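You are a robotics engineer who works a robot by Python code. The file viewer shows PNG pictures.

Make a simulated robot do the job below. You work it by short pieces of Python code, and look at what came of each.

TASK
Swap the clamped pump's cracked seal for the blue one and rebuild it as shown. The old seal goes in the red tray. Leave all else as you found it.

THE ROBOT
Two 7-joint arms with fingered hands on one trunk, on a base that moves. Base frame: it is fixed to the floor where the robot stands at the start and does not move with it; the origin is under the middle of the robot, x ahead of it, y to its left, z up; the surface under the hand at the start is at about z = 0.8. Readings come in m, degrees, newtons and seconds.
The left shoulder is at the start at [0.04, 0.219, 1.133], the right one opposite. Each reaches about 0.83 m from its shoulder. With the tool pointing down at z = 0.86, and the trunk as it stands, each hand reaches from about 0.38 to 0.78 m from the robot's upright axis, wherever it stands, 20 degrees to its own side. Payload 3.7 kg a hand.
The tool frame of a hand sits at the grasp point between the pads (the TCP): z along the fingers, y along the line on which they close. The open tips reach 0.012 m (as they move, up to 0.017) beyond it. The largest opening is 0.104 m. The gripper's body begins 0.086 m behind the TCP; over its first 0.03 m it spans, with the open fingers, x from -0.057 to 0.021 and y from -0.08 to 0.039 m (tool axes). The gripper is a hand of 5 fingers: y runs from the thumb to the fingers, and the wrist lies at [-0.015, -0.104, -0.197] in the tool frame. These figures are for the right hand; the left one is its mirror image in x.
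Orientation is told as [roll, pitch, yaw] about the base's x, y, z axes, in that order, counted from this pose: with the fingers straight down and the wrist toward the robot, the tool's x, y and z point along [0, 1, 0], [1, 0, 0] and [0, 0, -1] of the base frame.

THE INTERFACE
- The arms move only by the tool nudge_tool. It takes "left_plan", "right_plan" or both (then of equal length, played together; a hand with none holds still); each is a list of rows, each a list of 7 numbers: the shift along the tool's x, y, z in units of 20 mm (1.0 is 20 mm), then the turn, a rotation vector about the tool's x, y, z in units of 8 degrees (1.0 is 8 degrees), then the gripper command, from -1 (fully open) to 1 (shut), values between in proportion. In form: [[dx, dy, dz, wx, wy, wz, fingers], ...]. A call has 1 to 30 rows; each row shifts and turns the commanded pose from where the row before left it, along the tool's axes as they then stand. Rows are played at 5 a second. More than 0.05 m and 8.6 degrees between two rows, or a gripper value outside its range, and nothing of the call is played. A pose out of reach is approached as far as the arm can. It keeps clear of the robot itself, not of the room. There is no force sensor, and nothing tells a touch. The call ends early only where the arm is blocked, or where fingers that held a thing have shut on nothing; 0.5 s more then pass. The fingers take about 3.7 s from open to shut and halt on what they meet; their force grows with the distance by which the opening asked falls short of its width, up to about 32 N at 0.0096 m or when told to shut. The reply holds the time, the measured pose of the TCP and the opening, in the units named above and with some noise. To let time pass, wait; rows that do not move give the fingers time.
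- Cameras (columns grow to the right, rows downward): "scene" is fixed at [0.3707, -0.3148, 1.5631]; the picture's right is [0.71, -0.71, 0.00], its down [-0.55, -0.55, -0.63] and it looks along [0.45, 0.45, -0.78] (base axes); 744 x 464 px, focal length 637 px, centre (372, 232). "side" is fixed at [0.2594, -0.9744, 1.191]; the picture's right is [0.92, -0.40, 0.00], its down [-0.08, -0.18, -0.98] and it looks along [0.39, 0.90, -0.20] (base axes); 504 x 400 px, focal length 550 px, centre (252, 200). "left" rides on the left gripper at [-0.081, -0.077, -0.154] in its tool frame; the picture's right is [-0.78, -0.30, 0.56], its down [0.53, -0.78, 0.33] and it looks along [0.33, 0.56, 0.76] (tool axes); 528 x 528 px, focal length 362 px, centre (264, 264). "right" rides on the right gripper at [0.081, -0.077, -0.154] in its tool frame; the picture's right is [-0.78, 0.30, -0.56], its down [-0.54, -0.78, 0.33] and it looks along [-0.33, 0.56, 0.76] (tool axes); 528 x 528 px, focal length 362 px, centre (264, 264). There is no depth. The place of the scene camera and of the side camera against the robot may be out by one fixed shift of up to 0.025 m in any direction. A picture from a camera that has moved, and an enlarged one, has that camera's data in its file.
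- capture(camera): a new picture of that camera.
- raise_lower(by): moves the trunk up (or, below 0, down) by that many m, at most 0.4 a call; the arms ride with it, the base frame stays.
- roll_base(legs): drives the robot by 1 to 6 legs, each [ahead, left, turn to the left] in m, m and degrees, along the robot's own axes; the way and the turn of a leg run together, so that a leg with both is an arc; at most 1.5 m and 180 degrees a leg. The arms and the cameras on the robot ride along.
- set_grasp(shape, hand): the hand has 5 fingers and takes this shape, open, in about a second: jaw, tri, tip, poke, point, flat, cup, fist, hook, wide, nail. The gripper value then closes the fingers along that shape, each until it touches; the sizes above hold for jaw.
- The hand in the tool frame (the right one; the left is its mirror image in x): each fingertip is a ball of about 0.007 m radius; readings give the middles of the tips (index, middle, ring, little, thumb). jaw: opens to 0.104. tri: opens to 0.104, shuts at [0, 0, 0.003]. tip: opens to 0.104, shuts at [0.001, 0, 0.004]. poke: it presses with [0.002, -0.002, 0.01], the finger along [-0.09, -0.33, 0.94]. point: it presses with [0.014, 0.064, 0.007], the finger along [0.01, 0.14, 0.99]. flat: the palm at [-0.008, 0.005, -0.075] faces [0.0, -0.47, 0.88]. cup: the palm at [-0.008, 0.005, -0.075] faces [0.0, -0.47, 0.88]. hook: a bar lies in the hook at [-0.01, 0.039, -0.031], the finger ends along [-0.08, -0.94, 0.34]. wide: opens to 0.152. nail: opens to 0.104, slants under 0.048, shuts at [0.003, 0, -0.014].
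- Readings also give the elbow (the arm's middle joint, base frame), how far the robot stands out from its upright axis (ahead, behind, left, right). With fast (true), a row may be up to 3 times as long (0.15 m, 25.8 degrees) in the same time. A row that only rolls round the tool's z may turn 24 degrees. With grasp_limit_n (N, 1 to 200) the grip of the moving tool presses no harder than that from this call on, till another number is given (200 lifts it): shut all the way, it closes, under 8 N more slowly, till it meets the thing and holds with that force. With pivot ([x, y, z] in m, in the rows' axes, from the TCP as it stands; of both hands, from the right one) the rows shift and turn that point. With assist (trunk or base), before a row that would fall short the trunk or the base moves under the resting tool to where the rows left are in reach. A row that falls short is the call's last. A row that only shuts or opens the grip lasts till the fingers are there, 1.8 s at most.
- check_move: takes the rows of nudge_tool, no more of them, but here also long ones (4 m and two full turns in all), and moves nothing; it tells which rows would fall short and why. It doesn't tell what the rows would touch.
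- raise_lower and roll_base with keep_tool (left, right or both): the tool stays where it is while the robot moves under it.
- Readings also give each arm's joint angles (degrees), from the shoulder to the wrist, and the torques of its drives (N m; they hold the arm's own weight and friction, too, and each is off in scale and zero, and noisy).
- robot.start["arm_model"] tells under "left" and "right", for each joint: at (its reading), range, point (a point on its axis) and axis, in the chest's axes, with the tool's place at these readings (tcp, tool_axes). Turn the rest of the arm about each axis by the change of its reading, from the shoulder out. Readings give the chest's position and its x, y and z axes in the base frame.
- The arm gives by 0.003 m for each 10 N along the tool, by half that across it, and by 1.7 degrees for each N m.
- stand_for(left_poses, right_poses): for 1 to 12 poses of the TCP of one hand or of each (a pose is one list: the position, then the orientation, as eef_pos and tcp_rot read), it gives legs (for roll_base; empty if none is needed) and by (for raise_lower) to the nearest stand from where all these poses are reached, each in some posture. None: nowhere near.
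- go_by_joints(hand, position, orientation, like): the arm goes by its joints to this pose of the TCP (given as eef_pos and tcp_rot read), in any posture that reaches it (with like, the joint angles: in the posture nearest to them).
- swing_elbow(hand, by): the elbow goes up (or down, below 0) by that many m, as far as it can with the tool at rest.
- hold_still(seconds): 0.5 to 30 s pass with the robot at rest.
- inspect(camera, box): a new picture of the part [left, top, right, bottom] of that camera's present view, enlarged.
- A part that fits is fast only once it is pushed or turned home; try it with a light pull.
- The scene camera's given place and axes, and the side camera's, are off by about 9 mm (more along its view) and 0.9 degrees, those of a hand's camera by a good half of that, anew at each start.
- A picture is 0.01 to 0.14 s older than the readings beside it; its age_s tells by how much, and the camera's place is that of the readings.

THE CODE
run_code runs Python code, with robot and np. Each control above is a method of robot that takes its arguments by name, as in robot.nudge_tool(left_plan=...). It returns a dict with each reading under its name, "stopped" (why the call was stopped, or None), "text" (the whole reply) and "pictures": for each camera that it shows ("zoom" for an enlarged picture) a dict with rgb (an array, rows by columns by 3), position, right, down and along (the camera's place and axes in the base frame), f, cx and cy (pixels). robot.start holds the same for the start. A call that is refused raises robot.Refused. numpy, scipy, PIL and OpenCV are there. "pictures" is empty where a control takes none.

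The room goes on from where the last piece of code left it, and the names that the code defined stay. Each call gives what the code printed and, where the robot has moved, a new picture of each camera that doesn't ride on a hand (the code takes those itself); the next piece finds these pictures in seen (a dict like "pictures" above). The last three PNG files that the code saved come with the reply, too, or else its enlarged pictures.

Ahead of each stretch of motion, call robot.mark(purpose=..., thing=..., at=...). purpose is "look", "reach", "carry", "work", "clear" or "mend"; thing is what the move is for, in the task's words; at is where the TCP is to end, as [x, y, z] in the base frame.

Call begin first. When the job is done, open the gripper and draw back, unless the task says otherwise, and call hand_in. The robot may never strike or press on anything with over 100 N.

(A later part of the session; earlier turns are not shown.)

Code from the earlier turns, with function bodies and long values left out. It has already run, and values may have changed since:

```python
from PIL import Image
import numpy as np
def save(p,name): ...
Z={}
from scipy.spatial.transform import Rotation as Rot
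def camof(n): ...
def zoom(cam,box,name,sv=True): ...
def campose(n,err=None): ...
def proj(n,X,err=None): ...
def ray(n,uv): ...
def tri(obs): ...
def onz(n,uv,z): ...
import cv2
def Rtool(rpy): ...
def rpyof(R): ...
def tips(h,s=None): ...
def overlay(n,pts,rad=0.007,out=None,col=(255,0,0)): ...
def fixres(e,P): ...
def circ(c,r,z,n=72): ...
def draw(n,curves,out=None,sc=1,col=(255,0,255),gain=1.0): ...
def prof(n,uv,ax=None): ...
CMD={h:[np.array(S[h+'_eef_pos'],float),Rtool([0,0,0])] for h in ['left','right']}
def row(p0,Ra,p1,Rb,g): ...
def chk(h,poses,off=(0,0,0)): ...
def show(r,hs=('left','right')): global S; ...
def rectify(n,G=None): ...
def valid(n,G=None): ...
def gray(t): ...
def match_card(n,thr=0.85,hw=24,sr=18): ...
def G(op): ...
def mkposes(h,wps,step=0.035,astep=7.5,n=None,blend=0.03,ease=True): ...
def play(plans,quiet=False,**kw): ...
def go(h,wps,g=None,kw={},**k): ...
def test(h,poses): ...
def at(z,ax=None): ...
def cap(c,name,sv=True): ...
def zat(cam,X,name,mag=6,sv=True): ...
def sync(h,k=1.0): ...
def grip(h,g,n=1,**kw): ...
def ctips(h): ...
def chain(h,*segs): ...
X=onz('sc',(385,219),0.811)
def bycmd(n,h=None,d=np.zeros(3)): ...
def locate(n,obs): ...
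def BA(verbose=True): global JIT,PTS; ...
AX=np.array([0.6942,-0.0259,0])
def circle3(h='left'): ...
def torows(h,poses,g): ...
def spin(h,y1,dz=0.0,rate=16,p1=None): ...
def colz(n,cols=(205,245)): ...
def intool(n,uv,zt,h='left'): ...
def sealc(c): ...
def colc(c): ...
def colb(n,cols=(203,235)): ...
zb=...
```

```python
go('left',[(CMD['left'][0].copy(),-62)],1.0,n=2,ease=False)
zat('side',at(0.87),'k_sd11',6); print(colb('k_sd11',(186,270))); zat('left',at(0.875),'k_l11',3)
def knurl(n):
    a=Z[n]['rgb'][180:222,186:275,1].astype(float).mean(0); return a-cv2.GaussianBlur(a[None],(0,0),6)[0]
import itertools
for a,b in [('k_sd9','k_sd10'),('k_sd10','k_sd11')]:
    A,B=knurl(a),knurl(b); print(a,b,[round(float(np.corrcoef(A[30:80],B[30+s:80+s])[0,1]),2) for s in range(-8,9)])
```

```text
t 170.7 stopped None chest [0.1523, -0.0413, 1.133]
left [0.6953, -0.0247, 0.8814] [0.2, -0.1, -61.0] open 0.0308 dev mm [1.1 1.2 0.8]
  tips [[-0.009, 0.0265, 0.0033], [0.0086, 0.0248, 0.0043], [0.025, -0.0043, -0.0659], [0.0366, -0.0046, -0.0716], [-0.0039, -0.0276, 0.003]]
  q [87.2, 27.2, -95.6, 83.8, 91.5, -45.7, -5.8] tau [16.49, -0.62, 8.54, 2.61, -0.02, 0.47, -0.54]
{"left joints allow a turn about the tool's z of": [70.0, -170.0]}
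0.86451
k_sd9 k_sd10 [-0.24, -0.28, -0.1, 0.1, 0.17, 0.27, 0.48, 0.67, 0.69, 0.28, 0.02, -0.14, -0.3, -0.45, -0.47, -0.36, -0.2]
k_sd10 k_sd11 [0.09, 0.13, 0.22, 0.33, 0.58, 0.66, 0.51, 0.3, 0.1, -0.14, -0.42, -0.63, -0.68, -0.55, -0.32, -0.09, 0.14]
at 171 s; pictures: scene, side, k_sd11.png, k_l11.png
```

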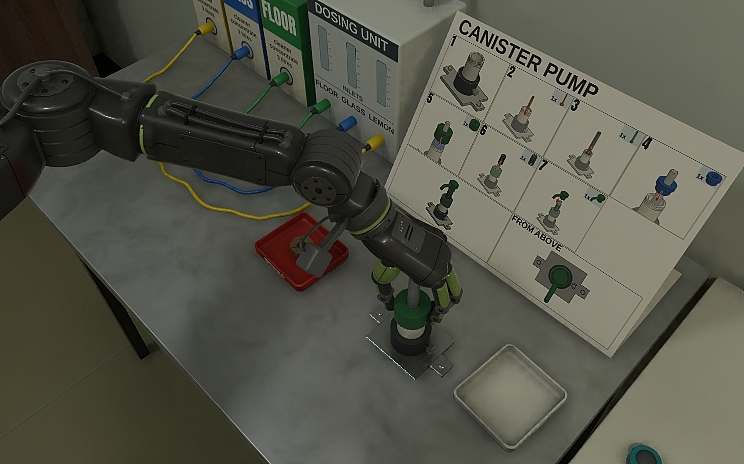

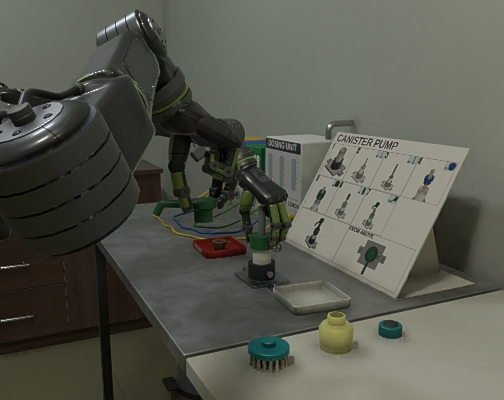

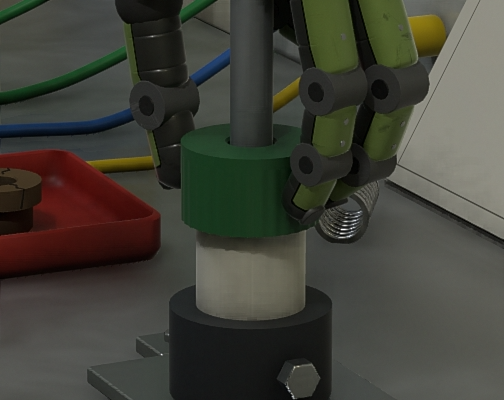

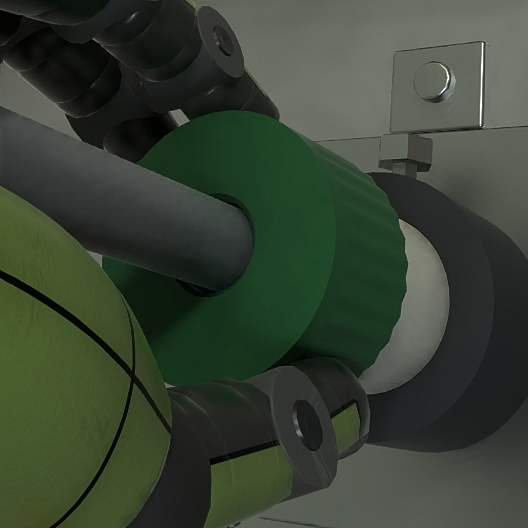

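```python
zat('side',at(0.935),'hd_now',4,False)
a,b=Z['c_sd18']['rgb'][100:260,0:160],Z['hd_now']['rgb'][100:260,0:160]
Image.fromarray(np.clip(cv2.resize(np.hstack([a,b]),None,fx=3,fy=3,interpolation=cv2.INTER_CUBIC)*1.8,0,255).astype(np.uint8)).save('cmp.png')
zat('scene',X,'f_sc',6); zat('side',X,'f_sd',6)
e0=tri([('f_sc',(389,293)),('f_sd',(247,216))]); e1=onz('f_sc',(358,181),e0[2]); print(e0,e1,np.linalg.norm(e1-e0),np.degrees(np.arctan2(*(e1-e0)[[1,0]])))
def ring(c,ax,r,n=60):
    ax=ax/np.linalg.norm(ax); u=np.cross(ax,[0.3,0.5,0.81]); u/=np.linalg.norm(u); v=np.cross(ax,u); t=np.linspace(0,2*np.pi,n)[:,None]
    return c+r*(np.cos(t)*u+np.sin(t)*v)
cs=[ring(e0,e1-e0,0.011),ring(e1,e1-e0,0.011)]; draw('f_sc',cs,sc=1.5,gain=1.6); draw('f_sd',cs,sc=2,gain=1.6)
print('blue in tool',intool('n_l1',(261,269),0.001),intool('n_l2',(218,264),0.001))
```

```text
[0.80457432 0.1266251  0.80986007] [0.82526294 0.15919451 0.80986007] 0.03858478037953647 57.57561987351236
blue in tool [-0.00199495 -0.00237213  0.001     ] [-0.0017298 -0.0020655  0.001    ]
at 171 s; pictures: cmp.png, f_sc.png, f_sd.png
```

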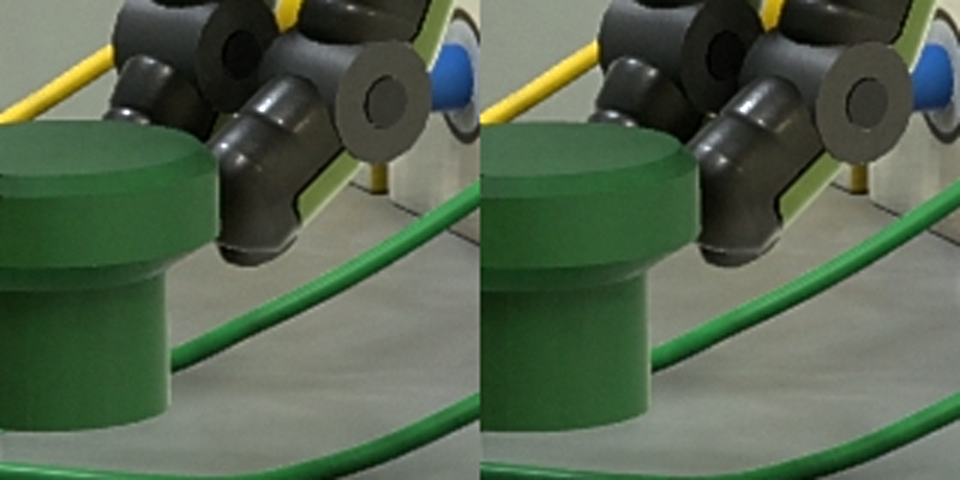

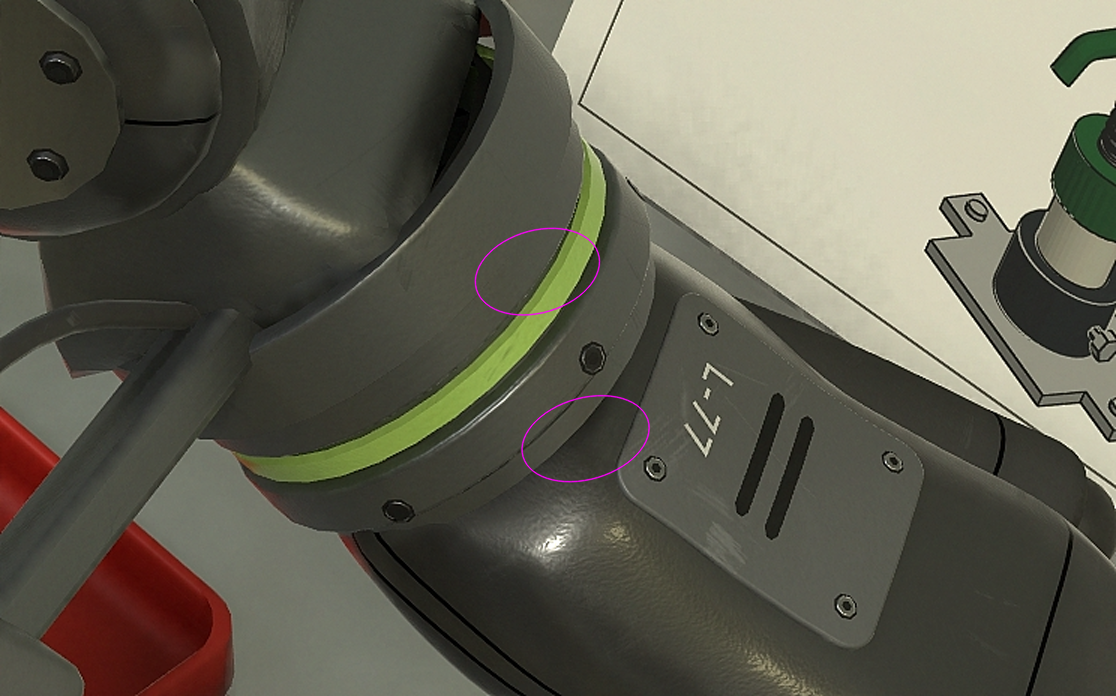

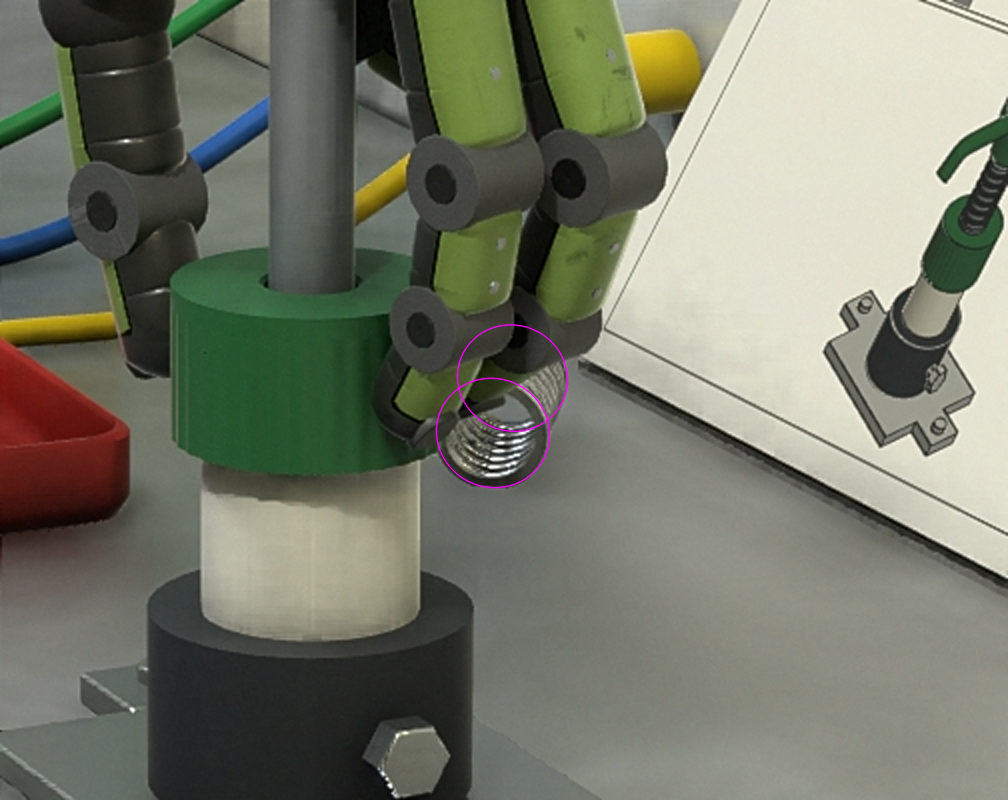

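```python
from scipy.spatial.transform import Slerp
SC=(e0+e1)/2; SA=(e1-e0)/np.linalg.norm(e1-e0); SC=e0+0.02*SA
cp=np.array([PTS[k] for k in PTS if k[0]=='k' or k.startswith('card')]); c0=cp.mean(0); nrm=np.linalg.svd(cp-c0)[2][2]; nrm*=-np.sign(nrm[0]); print(SC,nrm)
def Rgr(t): return Rtool([0,0,-32.4])@Rot.from_rotvec([np.radians(t),0,0]).as_matrix()
for t in (0,-3,-6):
    R=Rgr(t); p=SC+[0,0,0.0005]-R@np.array([0.004,0,0.0035])
    out=[]
    for q,r,w in [((0.009,0.022,0.004),0.0085,0),((0.009,0.0355,-0.008),0.0065,0.008),((0.009,0.0495,-0.030),0.008,0.009),((0.028,0.03,-0.036),0.008,0.009),((0.058,0.04,-0.075),0,0),((0.01,0.055,-0.075),0,0)]:
        cx=abs(nrm@R[:,0]); out.append((p+R@q-c0)@nrm-w*cx-r*np.sqrt(1-cx*cx)*(1 if w else 1/np.sqrt(1-cx*cx)))
    print(t,np.round(p,4),'z axis',np.round(R[:,2],2),'card clearance',np.round(np.array(out)*1000,1),'thumb z',(p+R@[0,-0.026,0.011])[2])
def Rfin(psi):
    y=np.array([np.cos(np.radians(psi)),np.sin(np.radians(psi)),0]); x=np.array([0,0,-1.]); return np.stack([x,y,np.cross(x,y)],1)
RG=Rgr(-3); PG=SC+[0,0,0.0005]-RG@np.array([0.004,0,0.0035])
def slerp(Ra,Rb,ts): return Slerp([0,1],Rot.from_matrix([Ra,Rb]))(np.clip(ts,0,1)).as_matrix()
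for psi in (-32,-25,-10):
    ps=[(at(0.98),CMD['left'][1]),(PG+[-0.02,0,0.1],RG),(PG,RG),(PG+[-0.02,0,0.08],RG)]
    ts=np.linspace(0,1,12)[1:]; a=PG+[-0.02,0,0.08]; b=at(0.995)
    ps+=list(zip([a+(b-a)*t for t in ts],slerp(RG,Rfin(psi),ts)))+[(at(0.95),Rfin(psi)),(at(0.915),Rfin(psi)),(at(0.915)-0.06*Rfin(psi)[:,2],Rfin(psi))]
    r=robot.check_move(left_plan=torows('left',ps,0)); print(psi,r['text'].split('\n')[0])
```

```text
[0.81529804 0.1435071  0.80986007] [-0.86602215 -0.01508097  0.49977816]
0 [0.8132 0.1401 0.8139] z axis [ 0.  0. -1.] card clearance [10.4  5.7  4.7 12.8 22.1 34.1] thumb z 0.8028600702370422
-3 [0.813  0.1402 0.8139] z axis [ 0.04 -0.03 -1.  ] card clearance [11.   7.   7.3 15.1 26.1 38.5] thumb z 0.8015096138640664
-6 [0.8128 0.1403 0.8138] z axis [ 0.09 -0.06 -0.99] card clearance [11.6  8.5 10.  17.3 30.  42.9] thumb z 0.8001834159768212
-32 every row is in reach
-25 every row is in reach
-10 every row is in reach
at 171 s; pictures: scene, side
```

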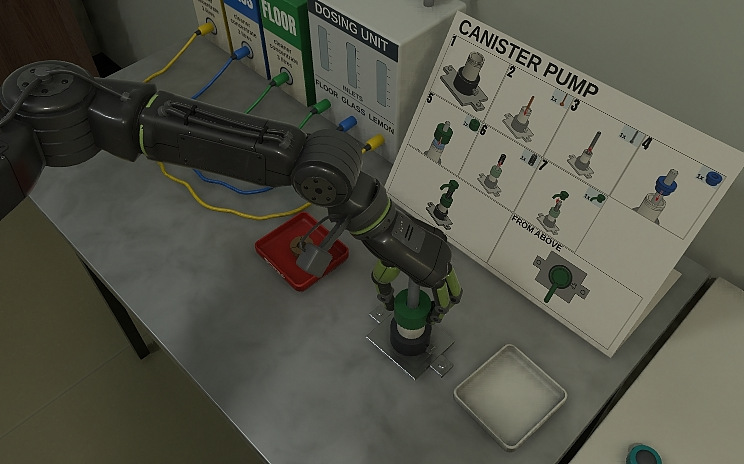

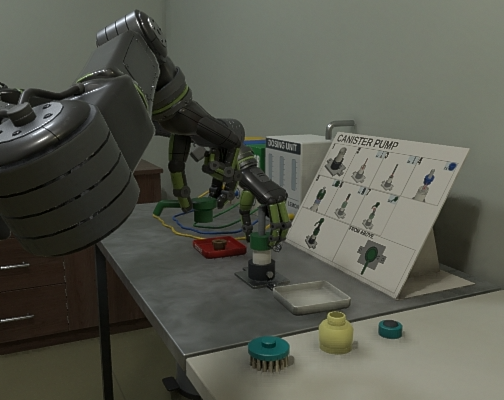

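```python
RG=Rgr(-2); PG=SC-RG@np.array([0.004,-0.0005,0.0035])
robot.mark(purpose='clear',thing='collar',at=[0.694,-0.026,0.98])
grip('left',G(0.056))
zat('side',at(0.87),'k_sd12',6,False); print('collar',colb('k_sd12',(186,260)))
CMD['left'][0]=CMD['left'][0]+[0.0003,0,0.0005]
robot.mark(purpose='mend',thing='spring',at=[float(v) for v in PG])
ps=mkposes('left',[(at(0.99),-52),(PG+[-0.012,-0.01,0.13],rpyof(RG)),(PG+[0,0,0.022],rpyof(RG))],blend=[(0.015,0.03),0.06])
print(np.round([p for p,_ in ps],3))
play({'left':(ps,[G(0.056)]*4+[G(0.031)]*(len(ps)-4))})
zat('side',SC+[0,0,0.02],'g_sd',6); zat('scene',SC,'g_sc',6); zat('left',SC,'g_l',2.5)
for n in('g_sc','g_sd'): overlay(n,ctips('left'),0.0065)
```

```text
t 172.2 stopped None chest [0.1513, -0.0402, 1.1341]
left [0.6942, -0.0249, 0.8829] [0.1, 0.0, -61.7] open 0.0559 dev mm [0.  1.  2.3]
  tips [[-0.0084, 0.0345, 0.0037], [0.0088, 0.0349, 0.0036], [0.0257, -0.0056, -0.0575], [0.038, -0.0068, -0.0634], [0.0005, -0.0354, 0.0029]]
  q [87.1, 27.0, -95.4, 83.6, 92.2, -46.1, -6.9] tau [15.52, -1.33, 7.99, 2.66, -0.02, 0.92, -0.17]
{"left joints allow a turn about the tool's z of": [70.0, -170.0]}
collar 0.86461
[[ 0.694 -0.026  0.896]
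 [ 0.694 -0.026  0.925]
 [ 0.694 -0.026  0.958]
 [ 0.701 -0.017  0.985]
 [ 0.719  0.011  0.979]
 [ 0.738  0.037  0.971]
 [ 0.756  0.064  0.963]
 [ 0.775  0.091  0.954]
 [ 0.792  0.115  0.938]
 [ 0.803  0.131  0.911]
 [ 0.809  0.136  0.879]
 [ 0.812  0.139  0.85 ]
 [ 0.813  0.14   0.835]]
t 175.3 stopped None chest [0.1511, -0.0396, 1.1309]
left [0.8133, 0.14, 0.8358] [0.1, -2.1, -32.5] open 0.0311 dev mm [-0.2  0.1  0.4]
  tips [[-0.0091, 0.0225, 0.0036], [0.0093, 0.0213, 0.0035], [0.025, -0.0069, -0.0558], [0.0356, -0.0081, -0.0617], [0.0007, -0.0222, 0.0032]]
  q [82.3, 32.2, -95.8, 60.5, 93.0, -39.1, -5.9] tau [16.77, -0.09, 7.06, 2.48, -0.11, 1.07, -0.13]
{"left joints allow a turn about the tool's z of": [30.0, -110.0]}
at 175 s; pictures: scene, side, g_l.png, g_sc.png, g_sd.png
```

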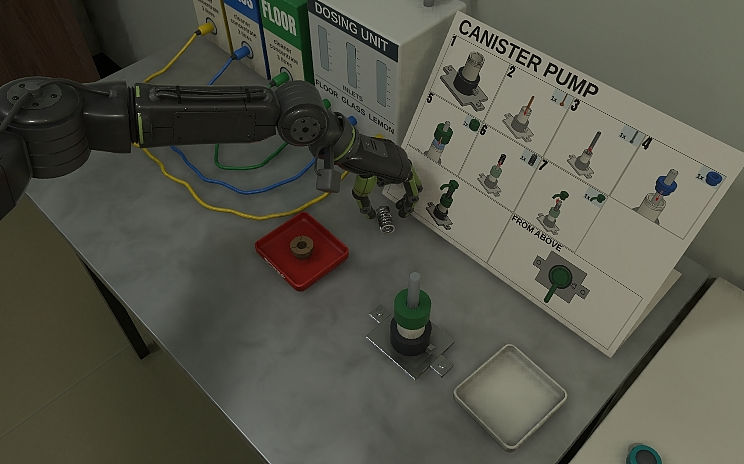

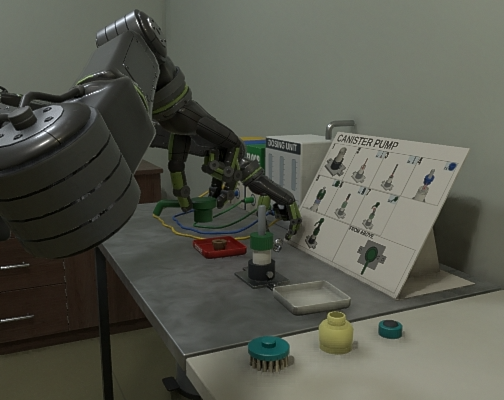

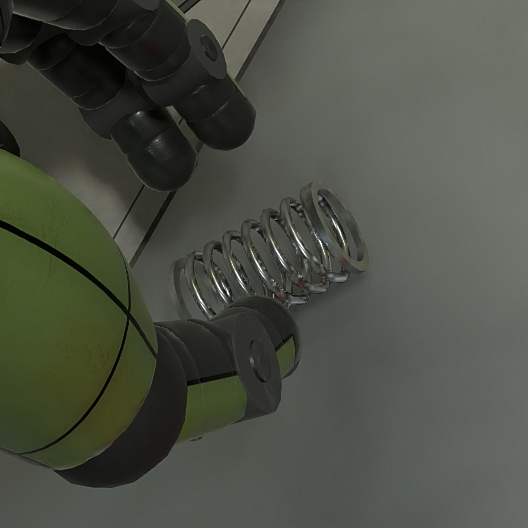

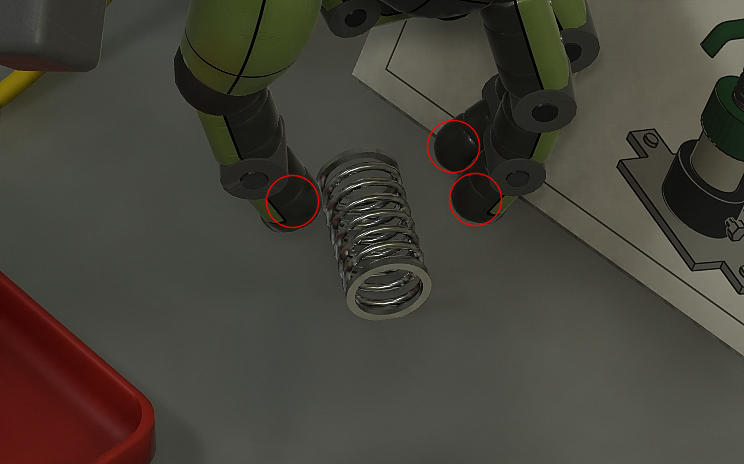

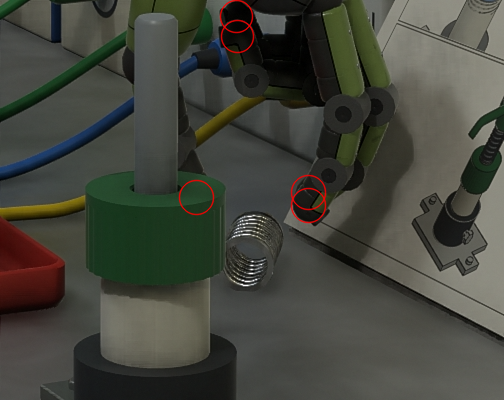

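```python
bycmd('g_l')
print(e0,tri([('g_sc',(389,290.5)),('g_sd',(249,263))]))
e0=tri([('g_sc',(389,290.5)),('g_sd',(249,263)),('g_l',(340,227))]); e1=onz('g_sc',(358,177),e0[2]); print(e0,e1,np.linalg.norm(e1-e0),np.degrees(np.arctan2(*(e1-e0)[[1,0]])))
SA=(e1-e0)/np.linalg.norm(e1-e0); e1=e0+0.04*SA; SC=e0+0.02*SA
cs=[ring(e0,SA,0.011),ring(e1,SA,0.011)]; draw('g_sc',cs,sc=1.5,gain=1.6); draw('g_sd',cs,sc=2,gain=1.6); draw('g_l',cs,sc=1.5,gain=1.6)
```

```text
[0.80457432 0.1266251  0.80986007] [0.80545476 0.12719257 0.80982979]
[0.80469615 0.12743974 0.80934508] [0.82656369 0.16050926 0.80934508] 0.0396457124466263 56.52495284258626
at 175 s; pictures: g_sc.png, g_sd.png, g_l.png
```

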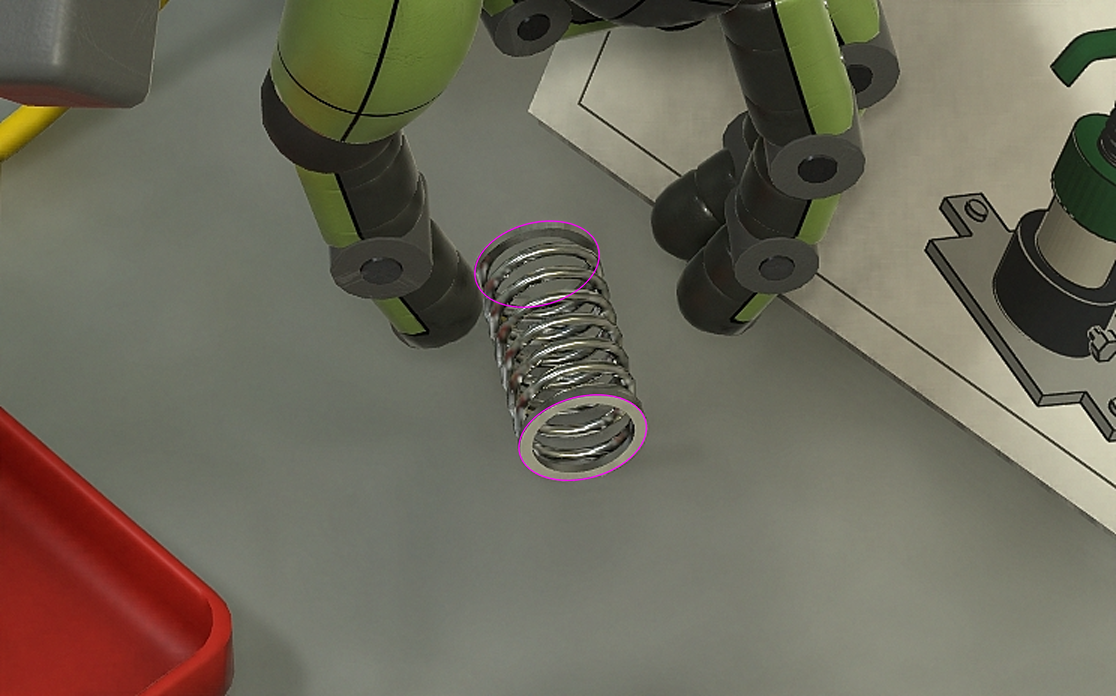

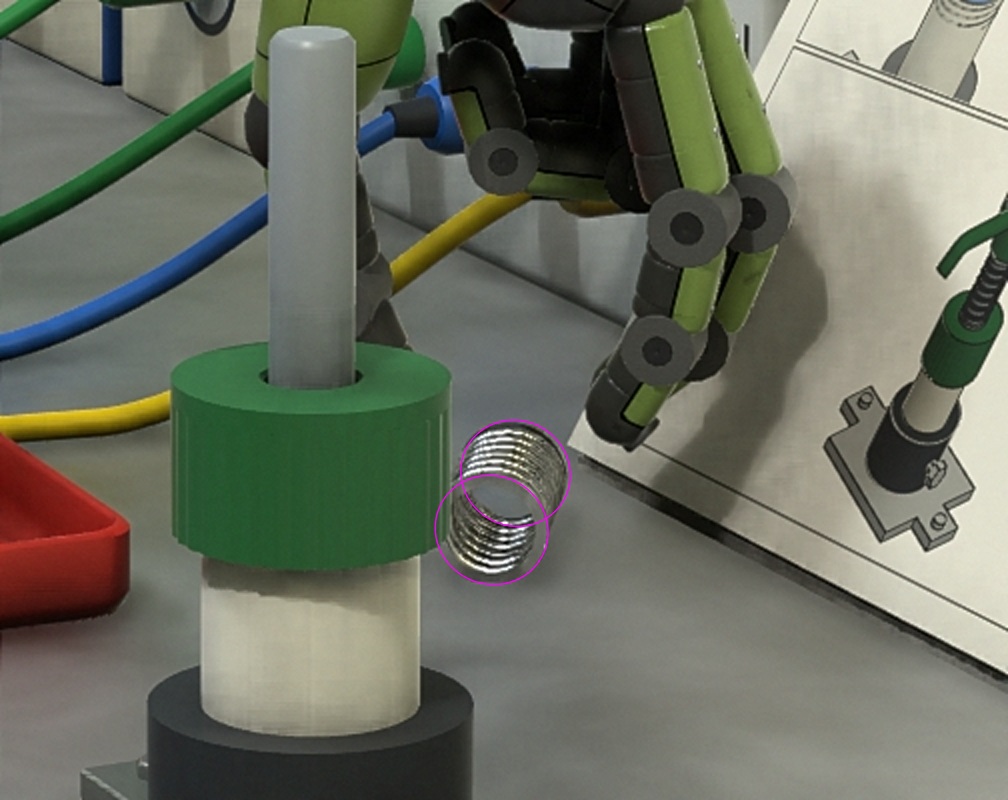

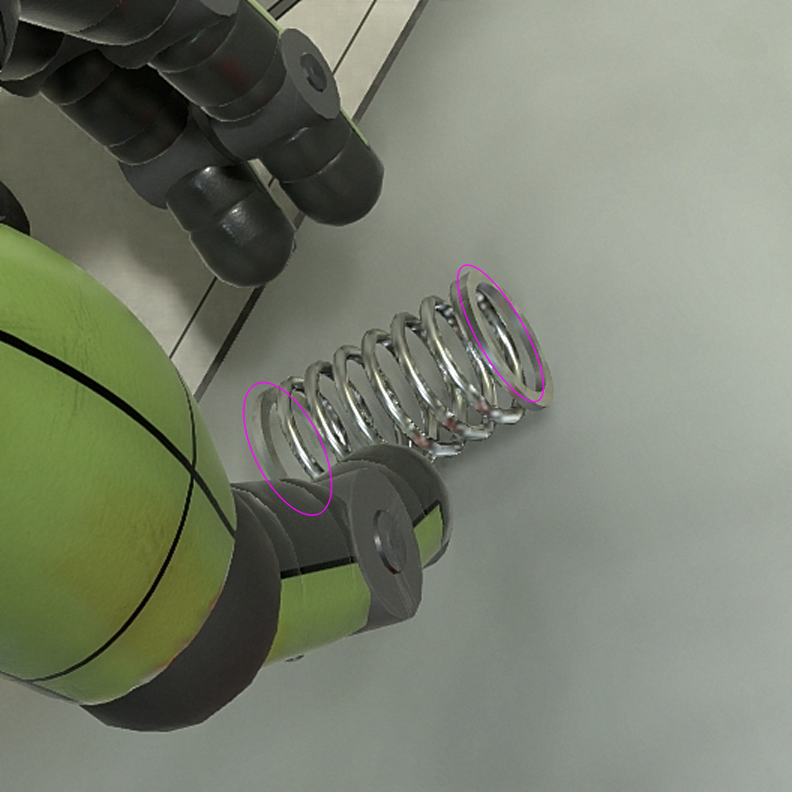

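```python
e0=np.array([0.8053,0.1272,0.8098]); SC=e0+0.02*SA
RG=Rtool([0,0,-33.3])@Rot.from_rotvec([np.radians(-1.7),0,0]).as_matrix(); PG=SC-RG@np.array([0.004,0.0,0.0034])
CMD['left'][0]=CMD['left'][0]+[0.0005,0,0.0004]
go('left',[(PG,rpyof(RG))],G(0.031),n=4)
zat('side',SC+[0,0,0.02],'g_sd1',6); zat('scene',SC,'g_sc1',6); zat('left',SC,'g_l1',3.5)
for n in('g_sc1','g_sd1'): overlay(n,ctips('left'),0.0065)
bycmd('g_l1'); draw('g_l1',[ring(e0,SA,0.011),ring(e0+0.04*SA,SA,0.011)],sc=1.5,gain=1.6)
```

```text
t 176.5 stopped None chest [0.151, -0.0396, 1.1309]
left [0.8136, 0.1404, 0.8143] [0.2, -1.5, -32.9] open 0.0311 dev mm [-0.5 -0.2  1.1]
  tips [[-0.0091, 0.0225, 0.0036], [0.0093, 0.0213, 0.0035], [0.025, -0.0069, -0.0558], [0.0356, -0.0081, -0.0617], [0.0007, -0.0222, 0.0032]]
  q [79.7, 31.0, -95.2, 58.0, 93.2, -38.1, -8.4] tau [16.47, -0.74, 7.12, 2.32, 0.1, 0.96, -0.22]
{"left joints allow a turn about the tool's z of": [30.0, 0.0]}
at 176 s; pictures: scene, side, g_sc1.png, g_sd1.png, g_l1.png
```

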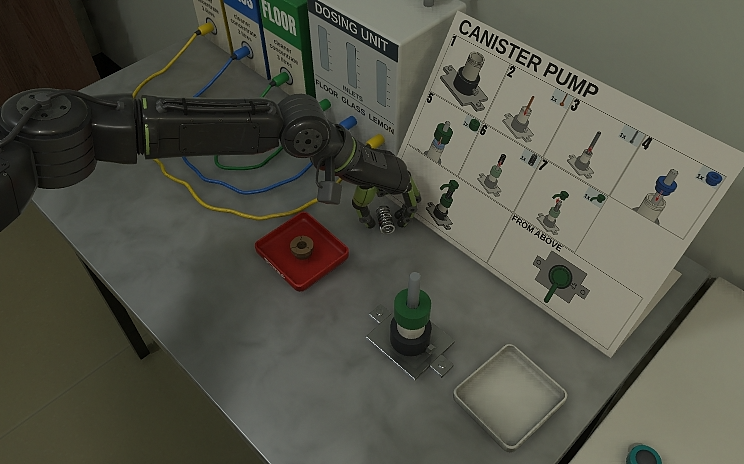

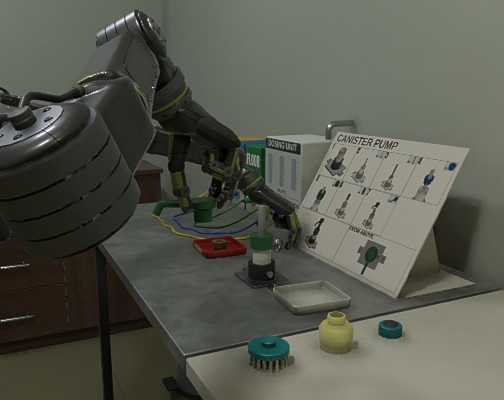

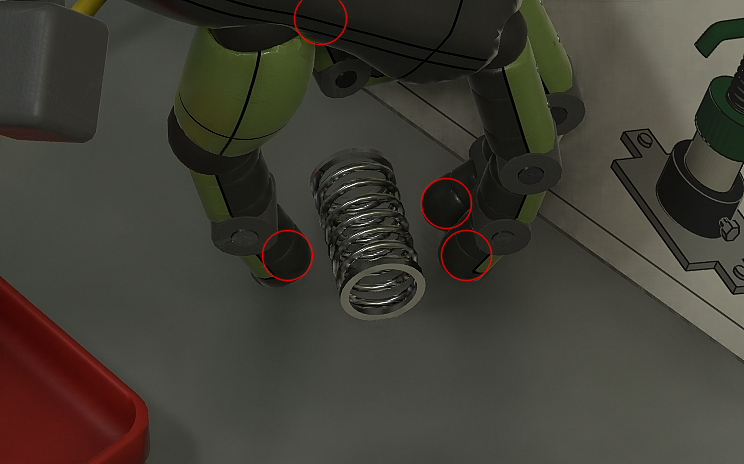

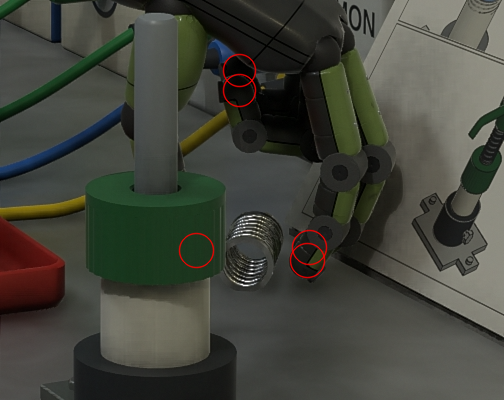

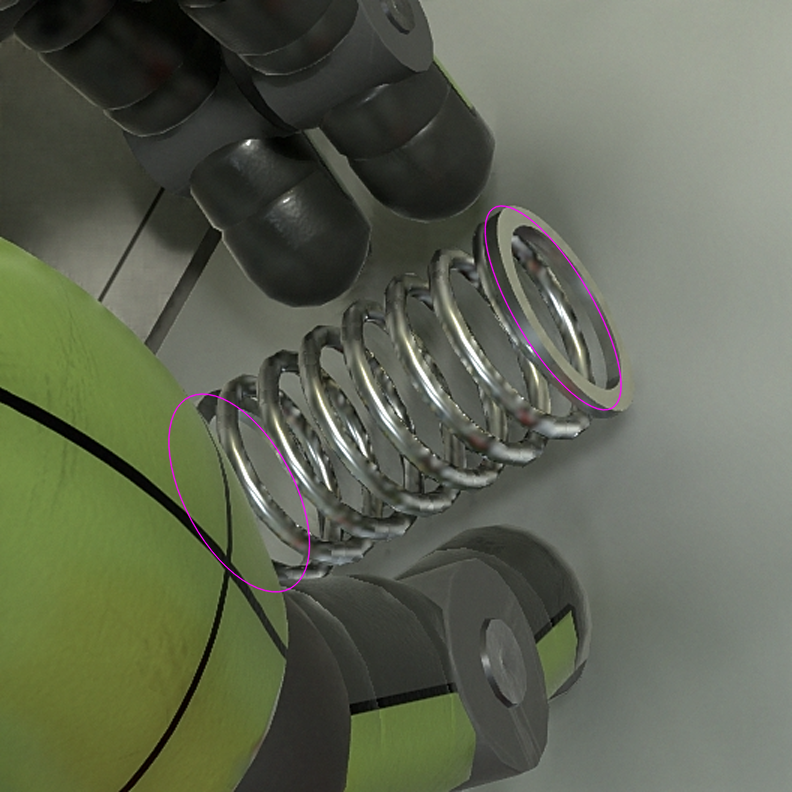

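```python
play({'left':([(PG-[0,0,0.0007],RG)],G(0.031))},quiet=True)
grip('left',1.0,grasp_limit_n=5)
BOX=[185,245,355,415]
zoom('left',BOX,'g_l2'); zat('scene',SC,'g_sc2',6);  zat('side',SC+[0,0,0.02],'g_sd2',6)
```

```text
t 177.2 stopped None chest [0.151, -0.0396, 1.1309]
{"left joints allow a turn about the tool's z of": [30.0, 0.0]}
t 179.2 stopped None chest [0.151, -0.0396, 1.1309]
left [0.8127, 0.1403, 0.8116] [0.2, -1.5, -32.9] open 0.0184 dev mm [-1.4 -0.3 -0.9]
  tips [[-0.0092, 0.0159, 0.004], [0.0081, 0.0145, 0.0042], [0.0245, -0.0068, -0.0631], [0.036, -0.0061, -0.0696], [-0.0001, -0.0182, 0.0028]]
  q [79.6, 31.0, -95.1, 57.9, 93.2, -38.0, -8.5] tau [17.29, -0.04, 6.8, 2.85, -0.05, 0.99, -0.14]
{"left joints allow a turn about the tool's z of": [30.0, 0.0]}
at 179 s; pictures: scene, side, g_l2.png, g_sc2.png, g_sd2.png
```

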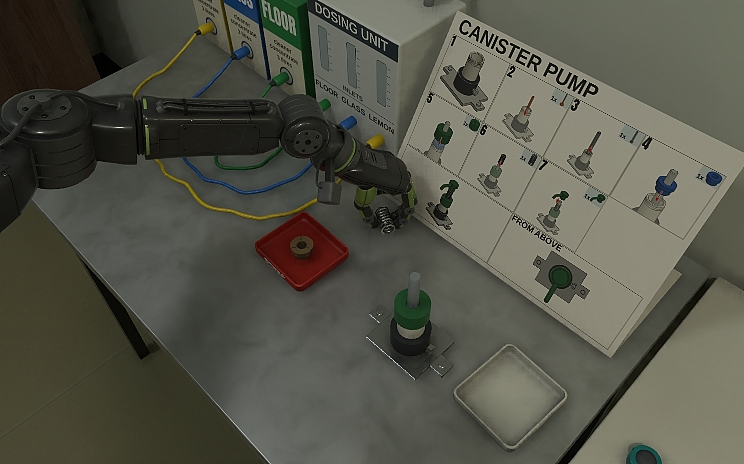

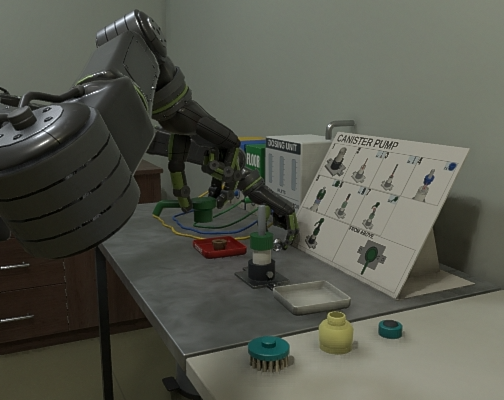

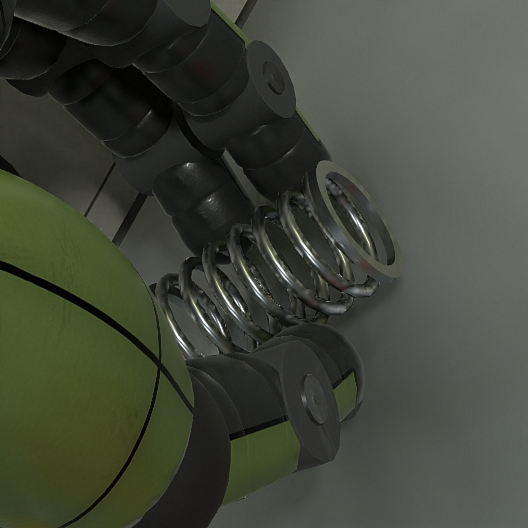

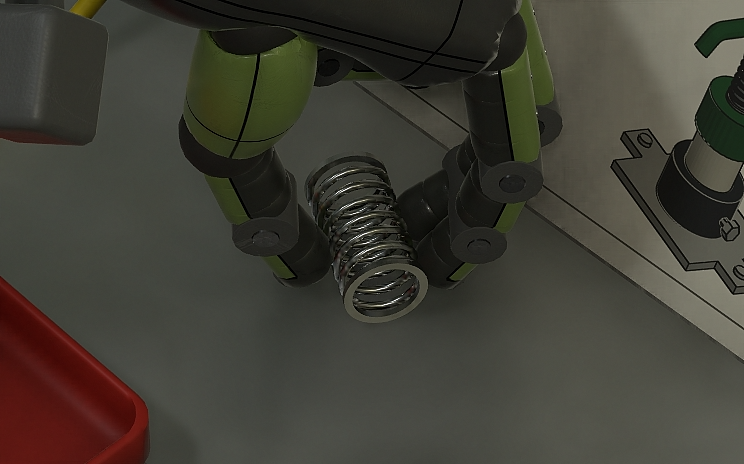

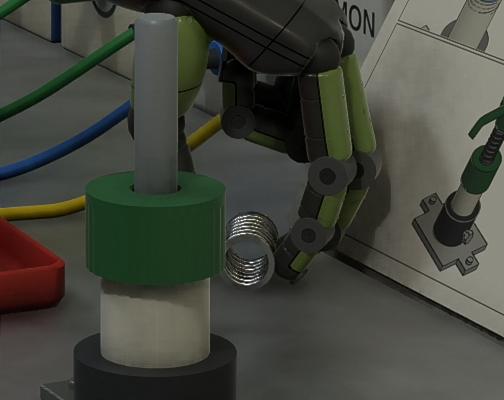

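```python
p=CMD['left'][0].copy()
play({'left':([(p+[0,0,z],RG) for z in (0.004,0.010,0.018,0.026)],1.0)})
zoom('left',BOX,'g_l3'); zat('scene',SC+[0,0,0.026],'g_sc3',6);  zat('side',SC+[0,0,0.02],'g_sd3',6)
```

```text
t 180.4 stopped None chest [0.151, -0.0396, 1.1309]
left [0.8144, 0.1405, 0.8391] [0.2, -1.5, -32.9] open 0.0184 dev mm [ 0.3 -0.1  0.6]
  tips [[-0.0092, 0.0159, 0.004], [0.0081, 0.0145, 0.0042], [0.0241, -0.0061, -0.0639], [0.0371, -0.0057, -0.0693], [-0.0001, -0.0182, 0.0028]]
  q [82.0, 32.0, -94.4, 60.0, 92.6, -40.6, -6.9] tau [17.19, -0.39, 7.16, 2.47, 0.09, 0.89, -0.21]
{"left joints allow a turn about the tool's z of": [30.0, -110.0]}
at 180 s; pictures: scene, side, g_l3.png, g_sc3.png, g_sd3.png
```

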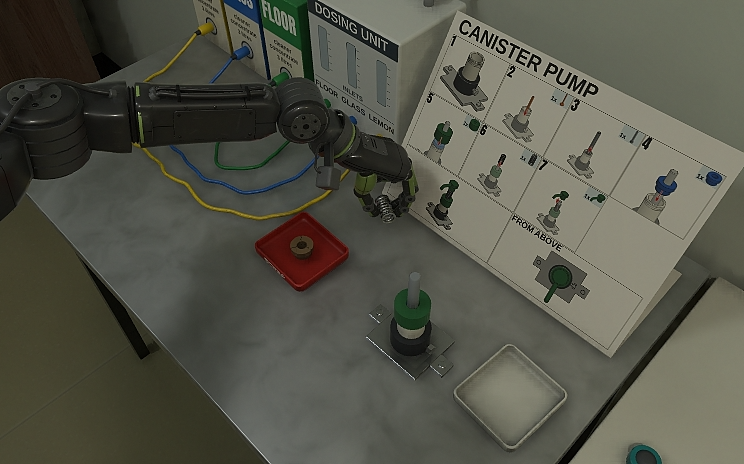

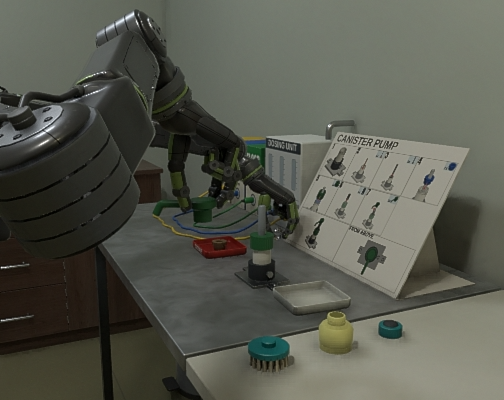

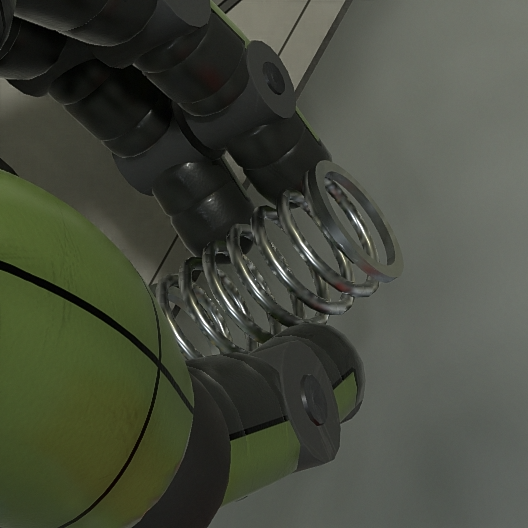

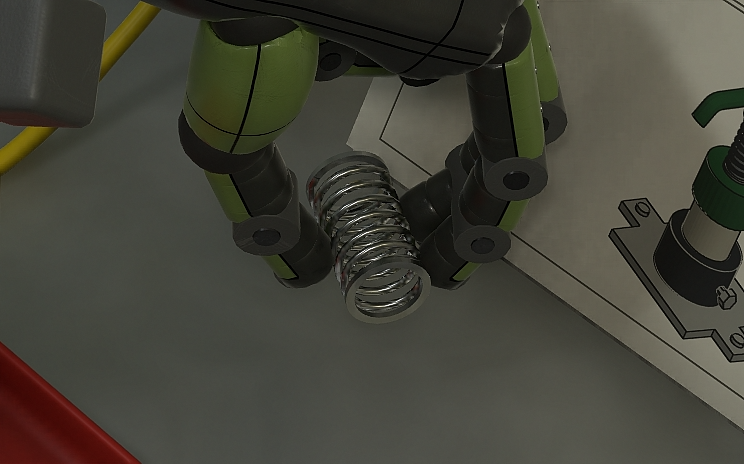

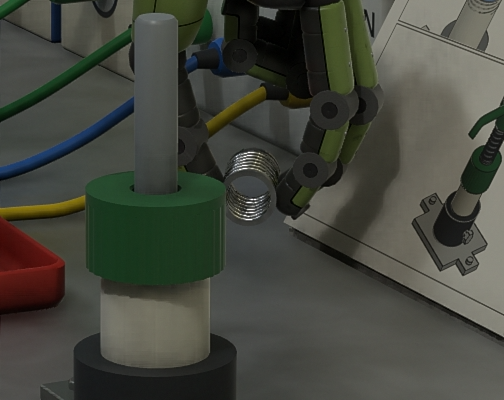

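```python
a=tri([('g_sc3',(388,291)),('g_sd3',(250,197))]); b=tri([('g_sc3',(347,180)),('g_sd3',(253.5,174))])
p,R=CMD['left']; aT=(a-p)@R; dT=(b-a)@R; print(aT,dT,np.linalg.norm(dT)); dT/=np.linalg.norm(dT); dT[2]*=0.5; dT/=np.linalg.norm(dT); bT=aT+0.04*dT
def align(R,dT):
    v=R@dT; w=np.cross(v,[0,0,-1.]); return Rot.from_rotvec(w/np.linalg.norm(w)*np.arcsin(np.linalg.norm(w))).as_matrix()@R
RF=align(Rfin(-25),dT); PF=at(0.960)-RF@bT; print(PF)
pp=mkposes('left',[([0.775,0.09,0.975],rpyof(RG)),(PF+[0,0,0.014],rpyof(RG)),(PF,rpyof(RG))],blend=[0.07,(0.03,0.007)],n=17)
w=np.r_[0.3,0.7,np.ones(11),0.8,0.5,0.2,0]; ts=np.cumsum(w)/w.sum()
ps=list(zip([q for q,_ in pp],slerp(RG,RF,ts))); print(np.round([q for q,_ in ps],3)); print(test('left',ps))
robot.mark(purpose='carry',thing='spring',at=[0.694,-0.026,0.915])
r=play({'left':(ps,1.0)}); print(r['left_elbow'])
zoom('left',BOX,'g_l4'); zat('scene',at(0.96),'g_sc4',6);  zat('side',at(0.96),'g_sd4',6)
```

```text
[-0.01667214  0.00068408  0.00188657] [ 0.04008256 -0.00288071  0.00134148] 0.04020833245611192
[ 0.69557854 -0.02415407  0.98335552]
[[ 0.812  0.138  0.846]
 [ 0.808  0.133  0.86 ]
 [ 0.803  0.126  0.877]
 [ 0.798  0.12   0.894]
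 [ 0.793  0.114  0.911]
 [ 0.788  0.107  0.927]
 [ 0.782  0.098  0.942]
 [ 0.774  0.088  0.956]
 [ 0.766  0.076  0.967]
 [ 0.756  0.063  0.976]
 [ 0.746  0.048  0.982]
 [ 0.736  0.034  0.986]
 [ 0.725  0.019  0.989]
 [ 0.715  0.003  0.992]
 [ 0.704 -0.012  0.994]
 [ 0.696 -0.024  0.992]
 [ 0.696 -0.024  0.983]]
every row is in reach
t 184.1 stopped None chest [0.1519, -0.04, 1.1324]
left [0.6955, -0.0248, 0.9823] [-89.0, -4.0, -25.0] open 0.0184 dev mm [-0.1 -0.6 -1.1]
  tips [[-0.0092, 0.0159, 0.004], [0.0081, 0.0145, 0.0042], [0.0241, -0.0061, -0.0639], [0.0371, -0.0057, -0.0693], [-0.0001, -0.0182, 0.0028]]
  q [49.1, 28.1, -47.1, 70.3, 138.6, -51.3, 0.4] tau [14.71, 0.21, 6.4, 6.15, 0.96, 0.19, -0.25]
{"left joints allow a turn about the tool's z of": [50.0, -110.0]}
[0.4125, 0.3164, 0.9553]
at 184 s; pictures: scene, side, g_l4.png, g_sc4.png, g_sd4.png
```

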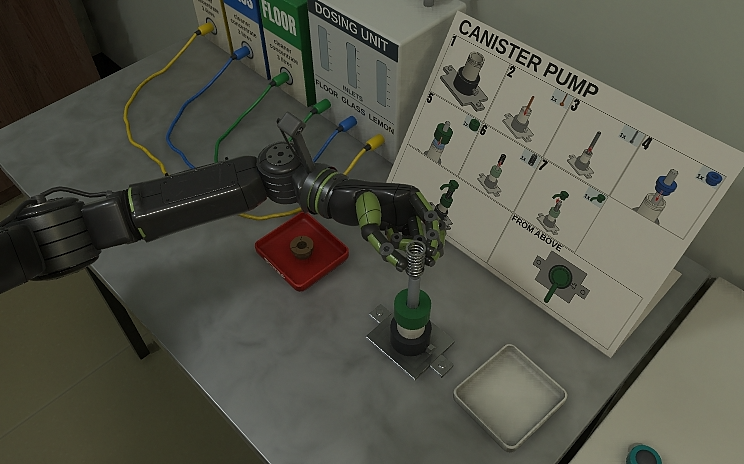

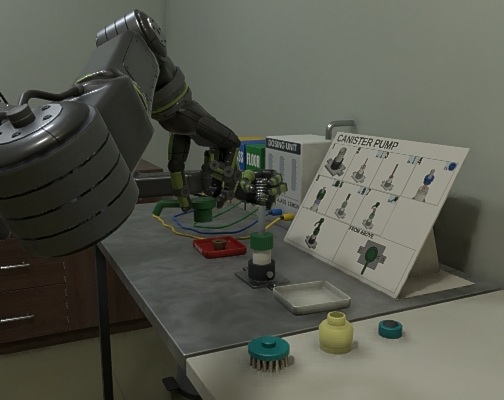

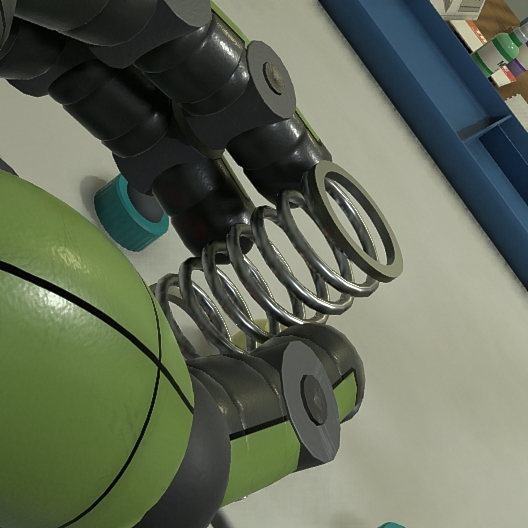

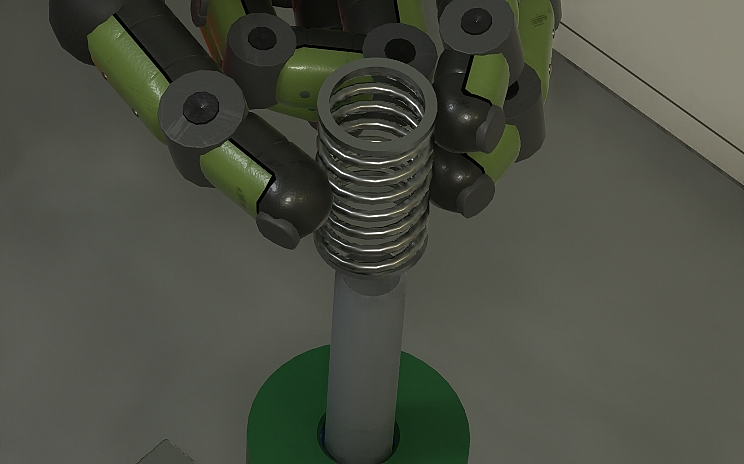

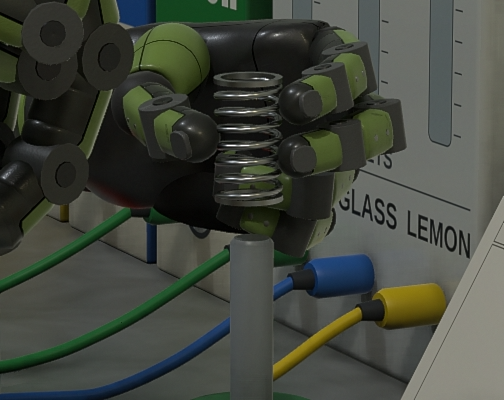

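```python
a=tri([('g_sc4',(377,105)),('g_sd4',(248,77))]); b=tri([('g_sc4',(371,229)),('g_sd4',(249,200))]); rt=tri([('g_sc4',(370,273)),('g_sd4',(252,238))])
print(a-AX,b-AX,rt-AX)
cs=[ring(a,a-b,0.011),ring(b,a-b,0.011),circ(rt,0.0055,rt[2])]; draw('g_sc4',cs,sc=1.5,gain=1.6); draw('g_sd4',cs,sc=2,gain=1.6)
```

```text
[-0.00113596  0.0003238   1.0006989 ] [-0.00004503  0.0008965   0.96040501] [-0.00017964 -0.00042321  0.94790608]
at 184 s; pictures: g_sc4.png, g_sd4.png
```

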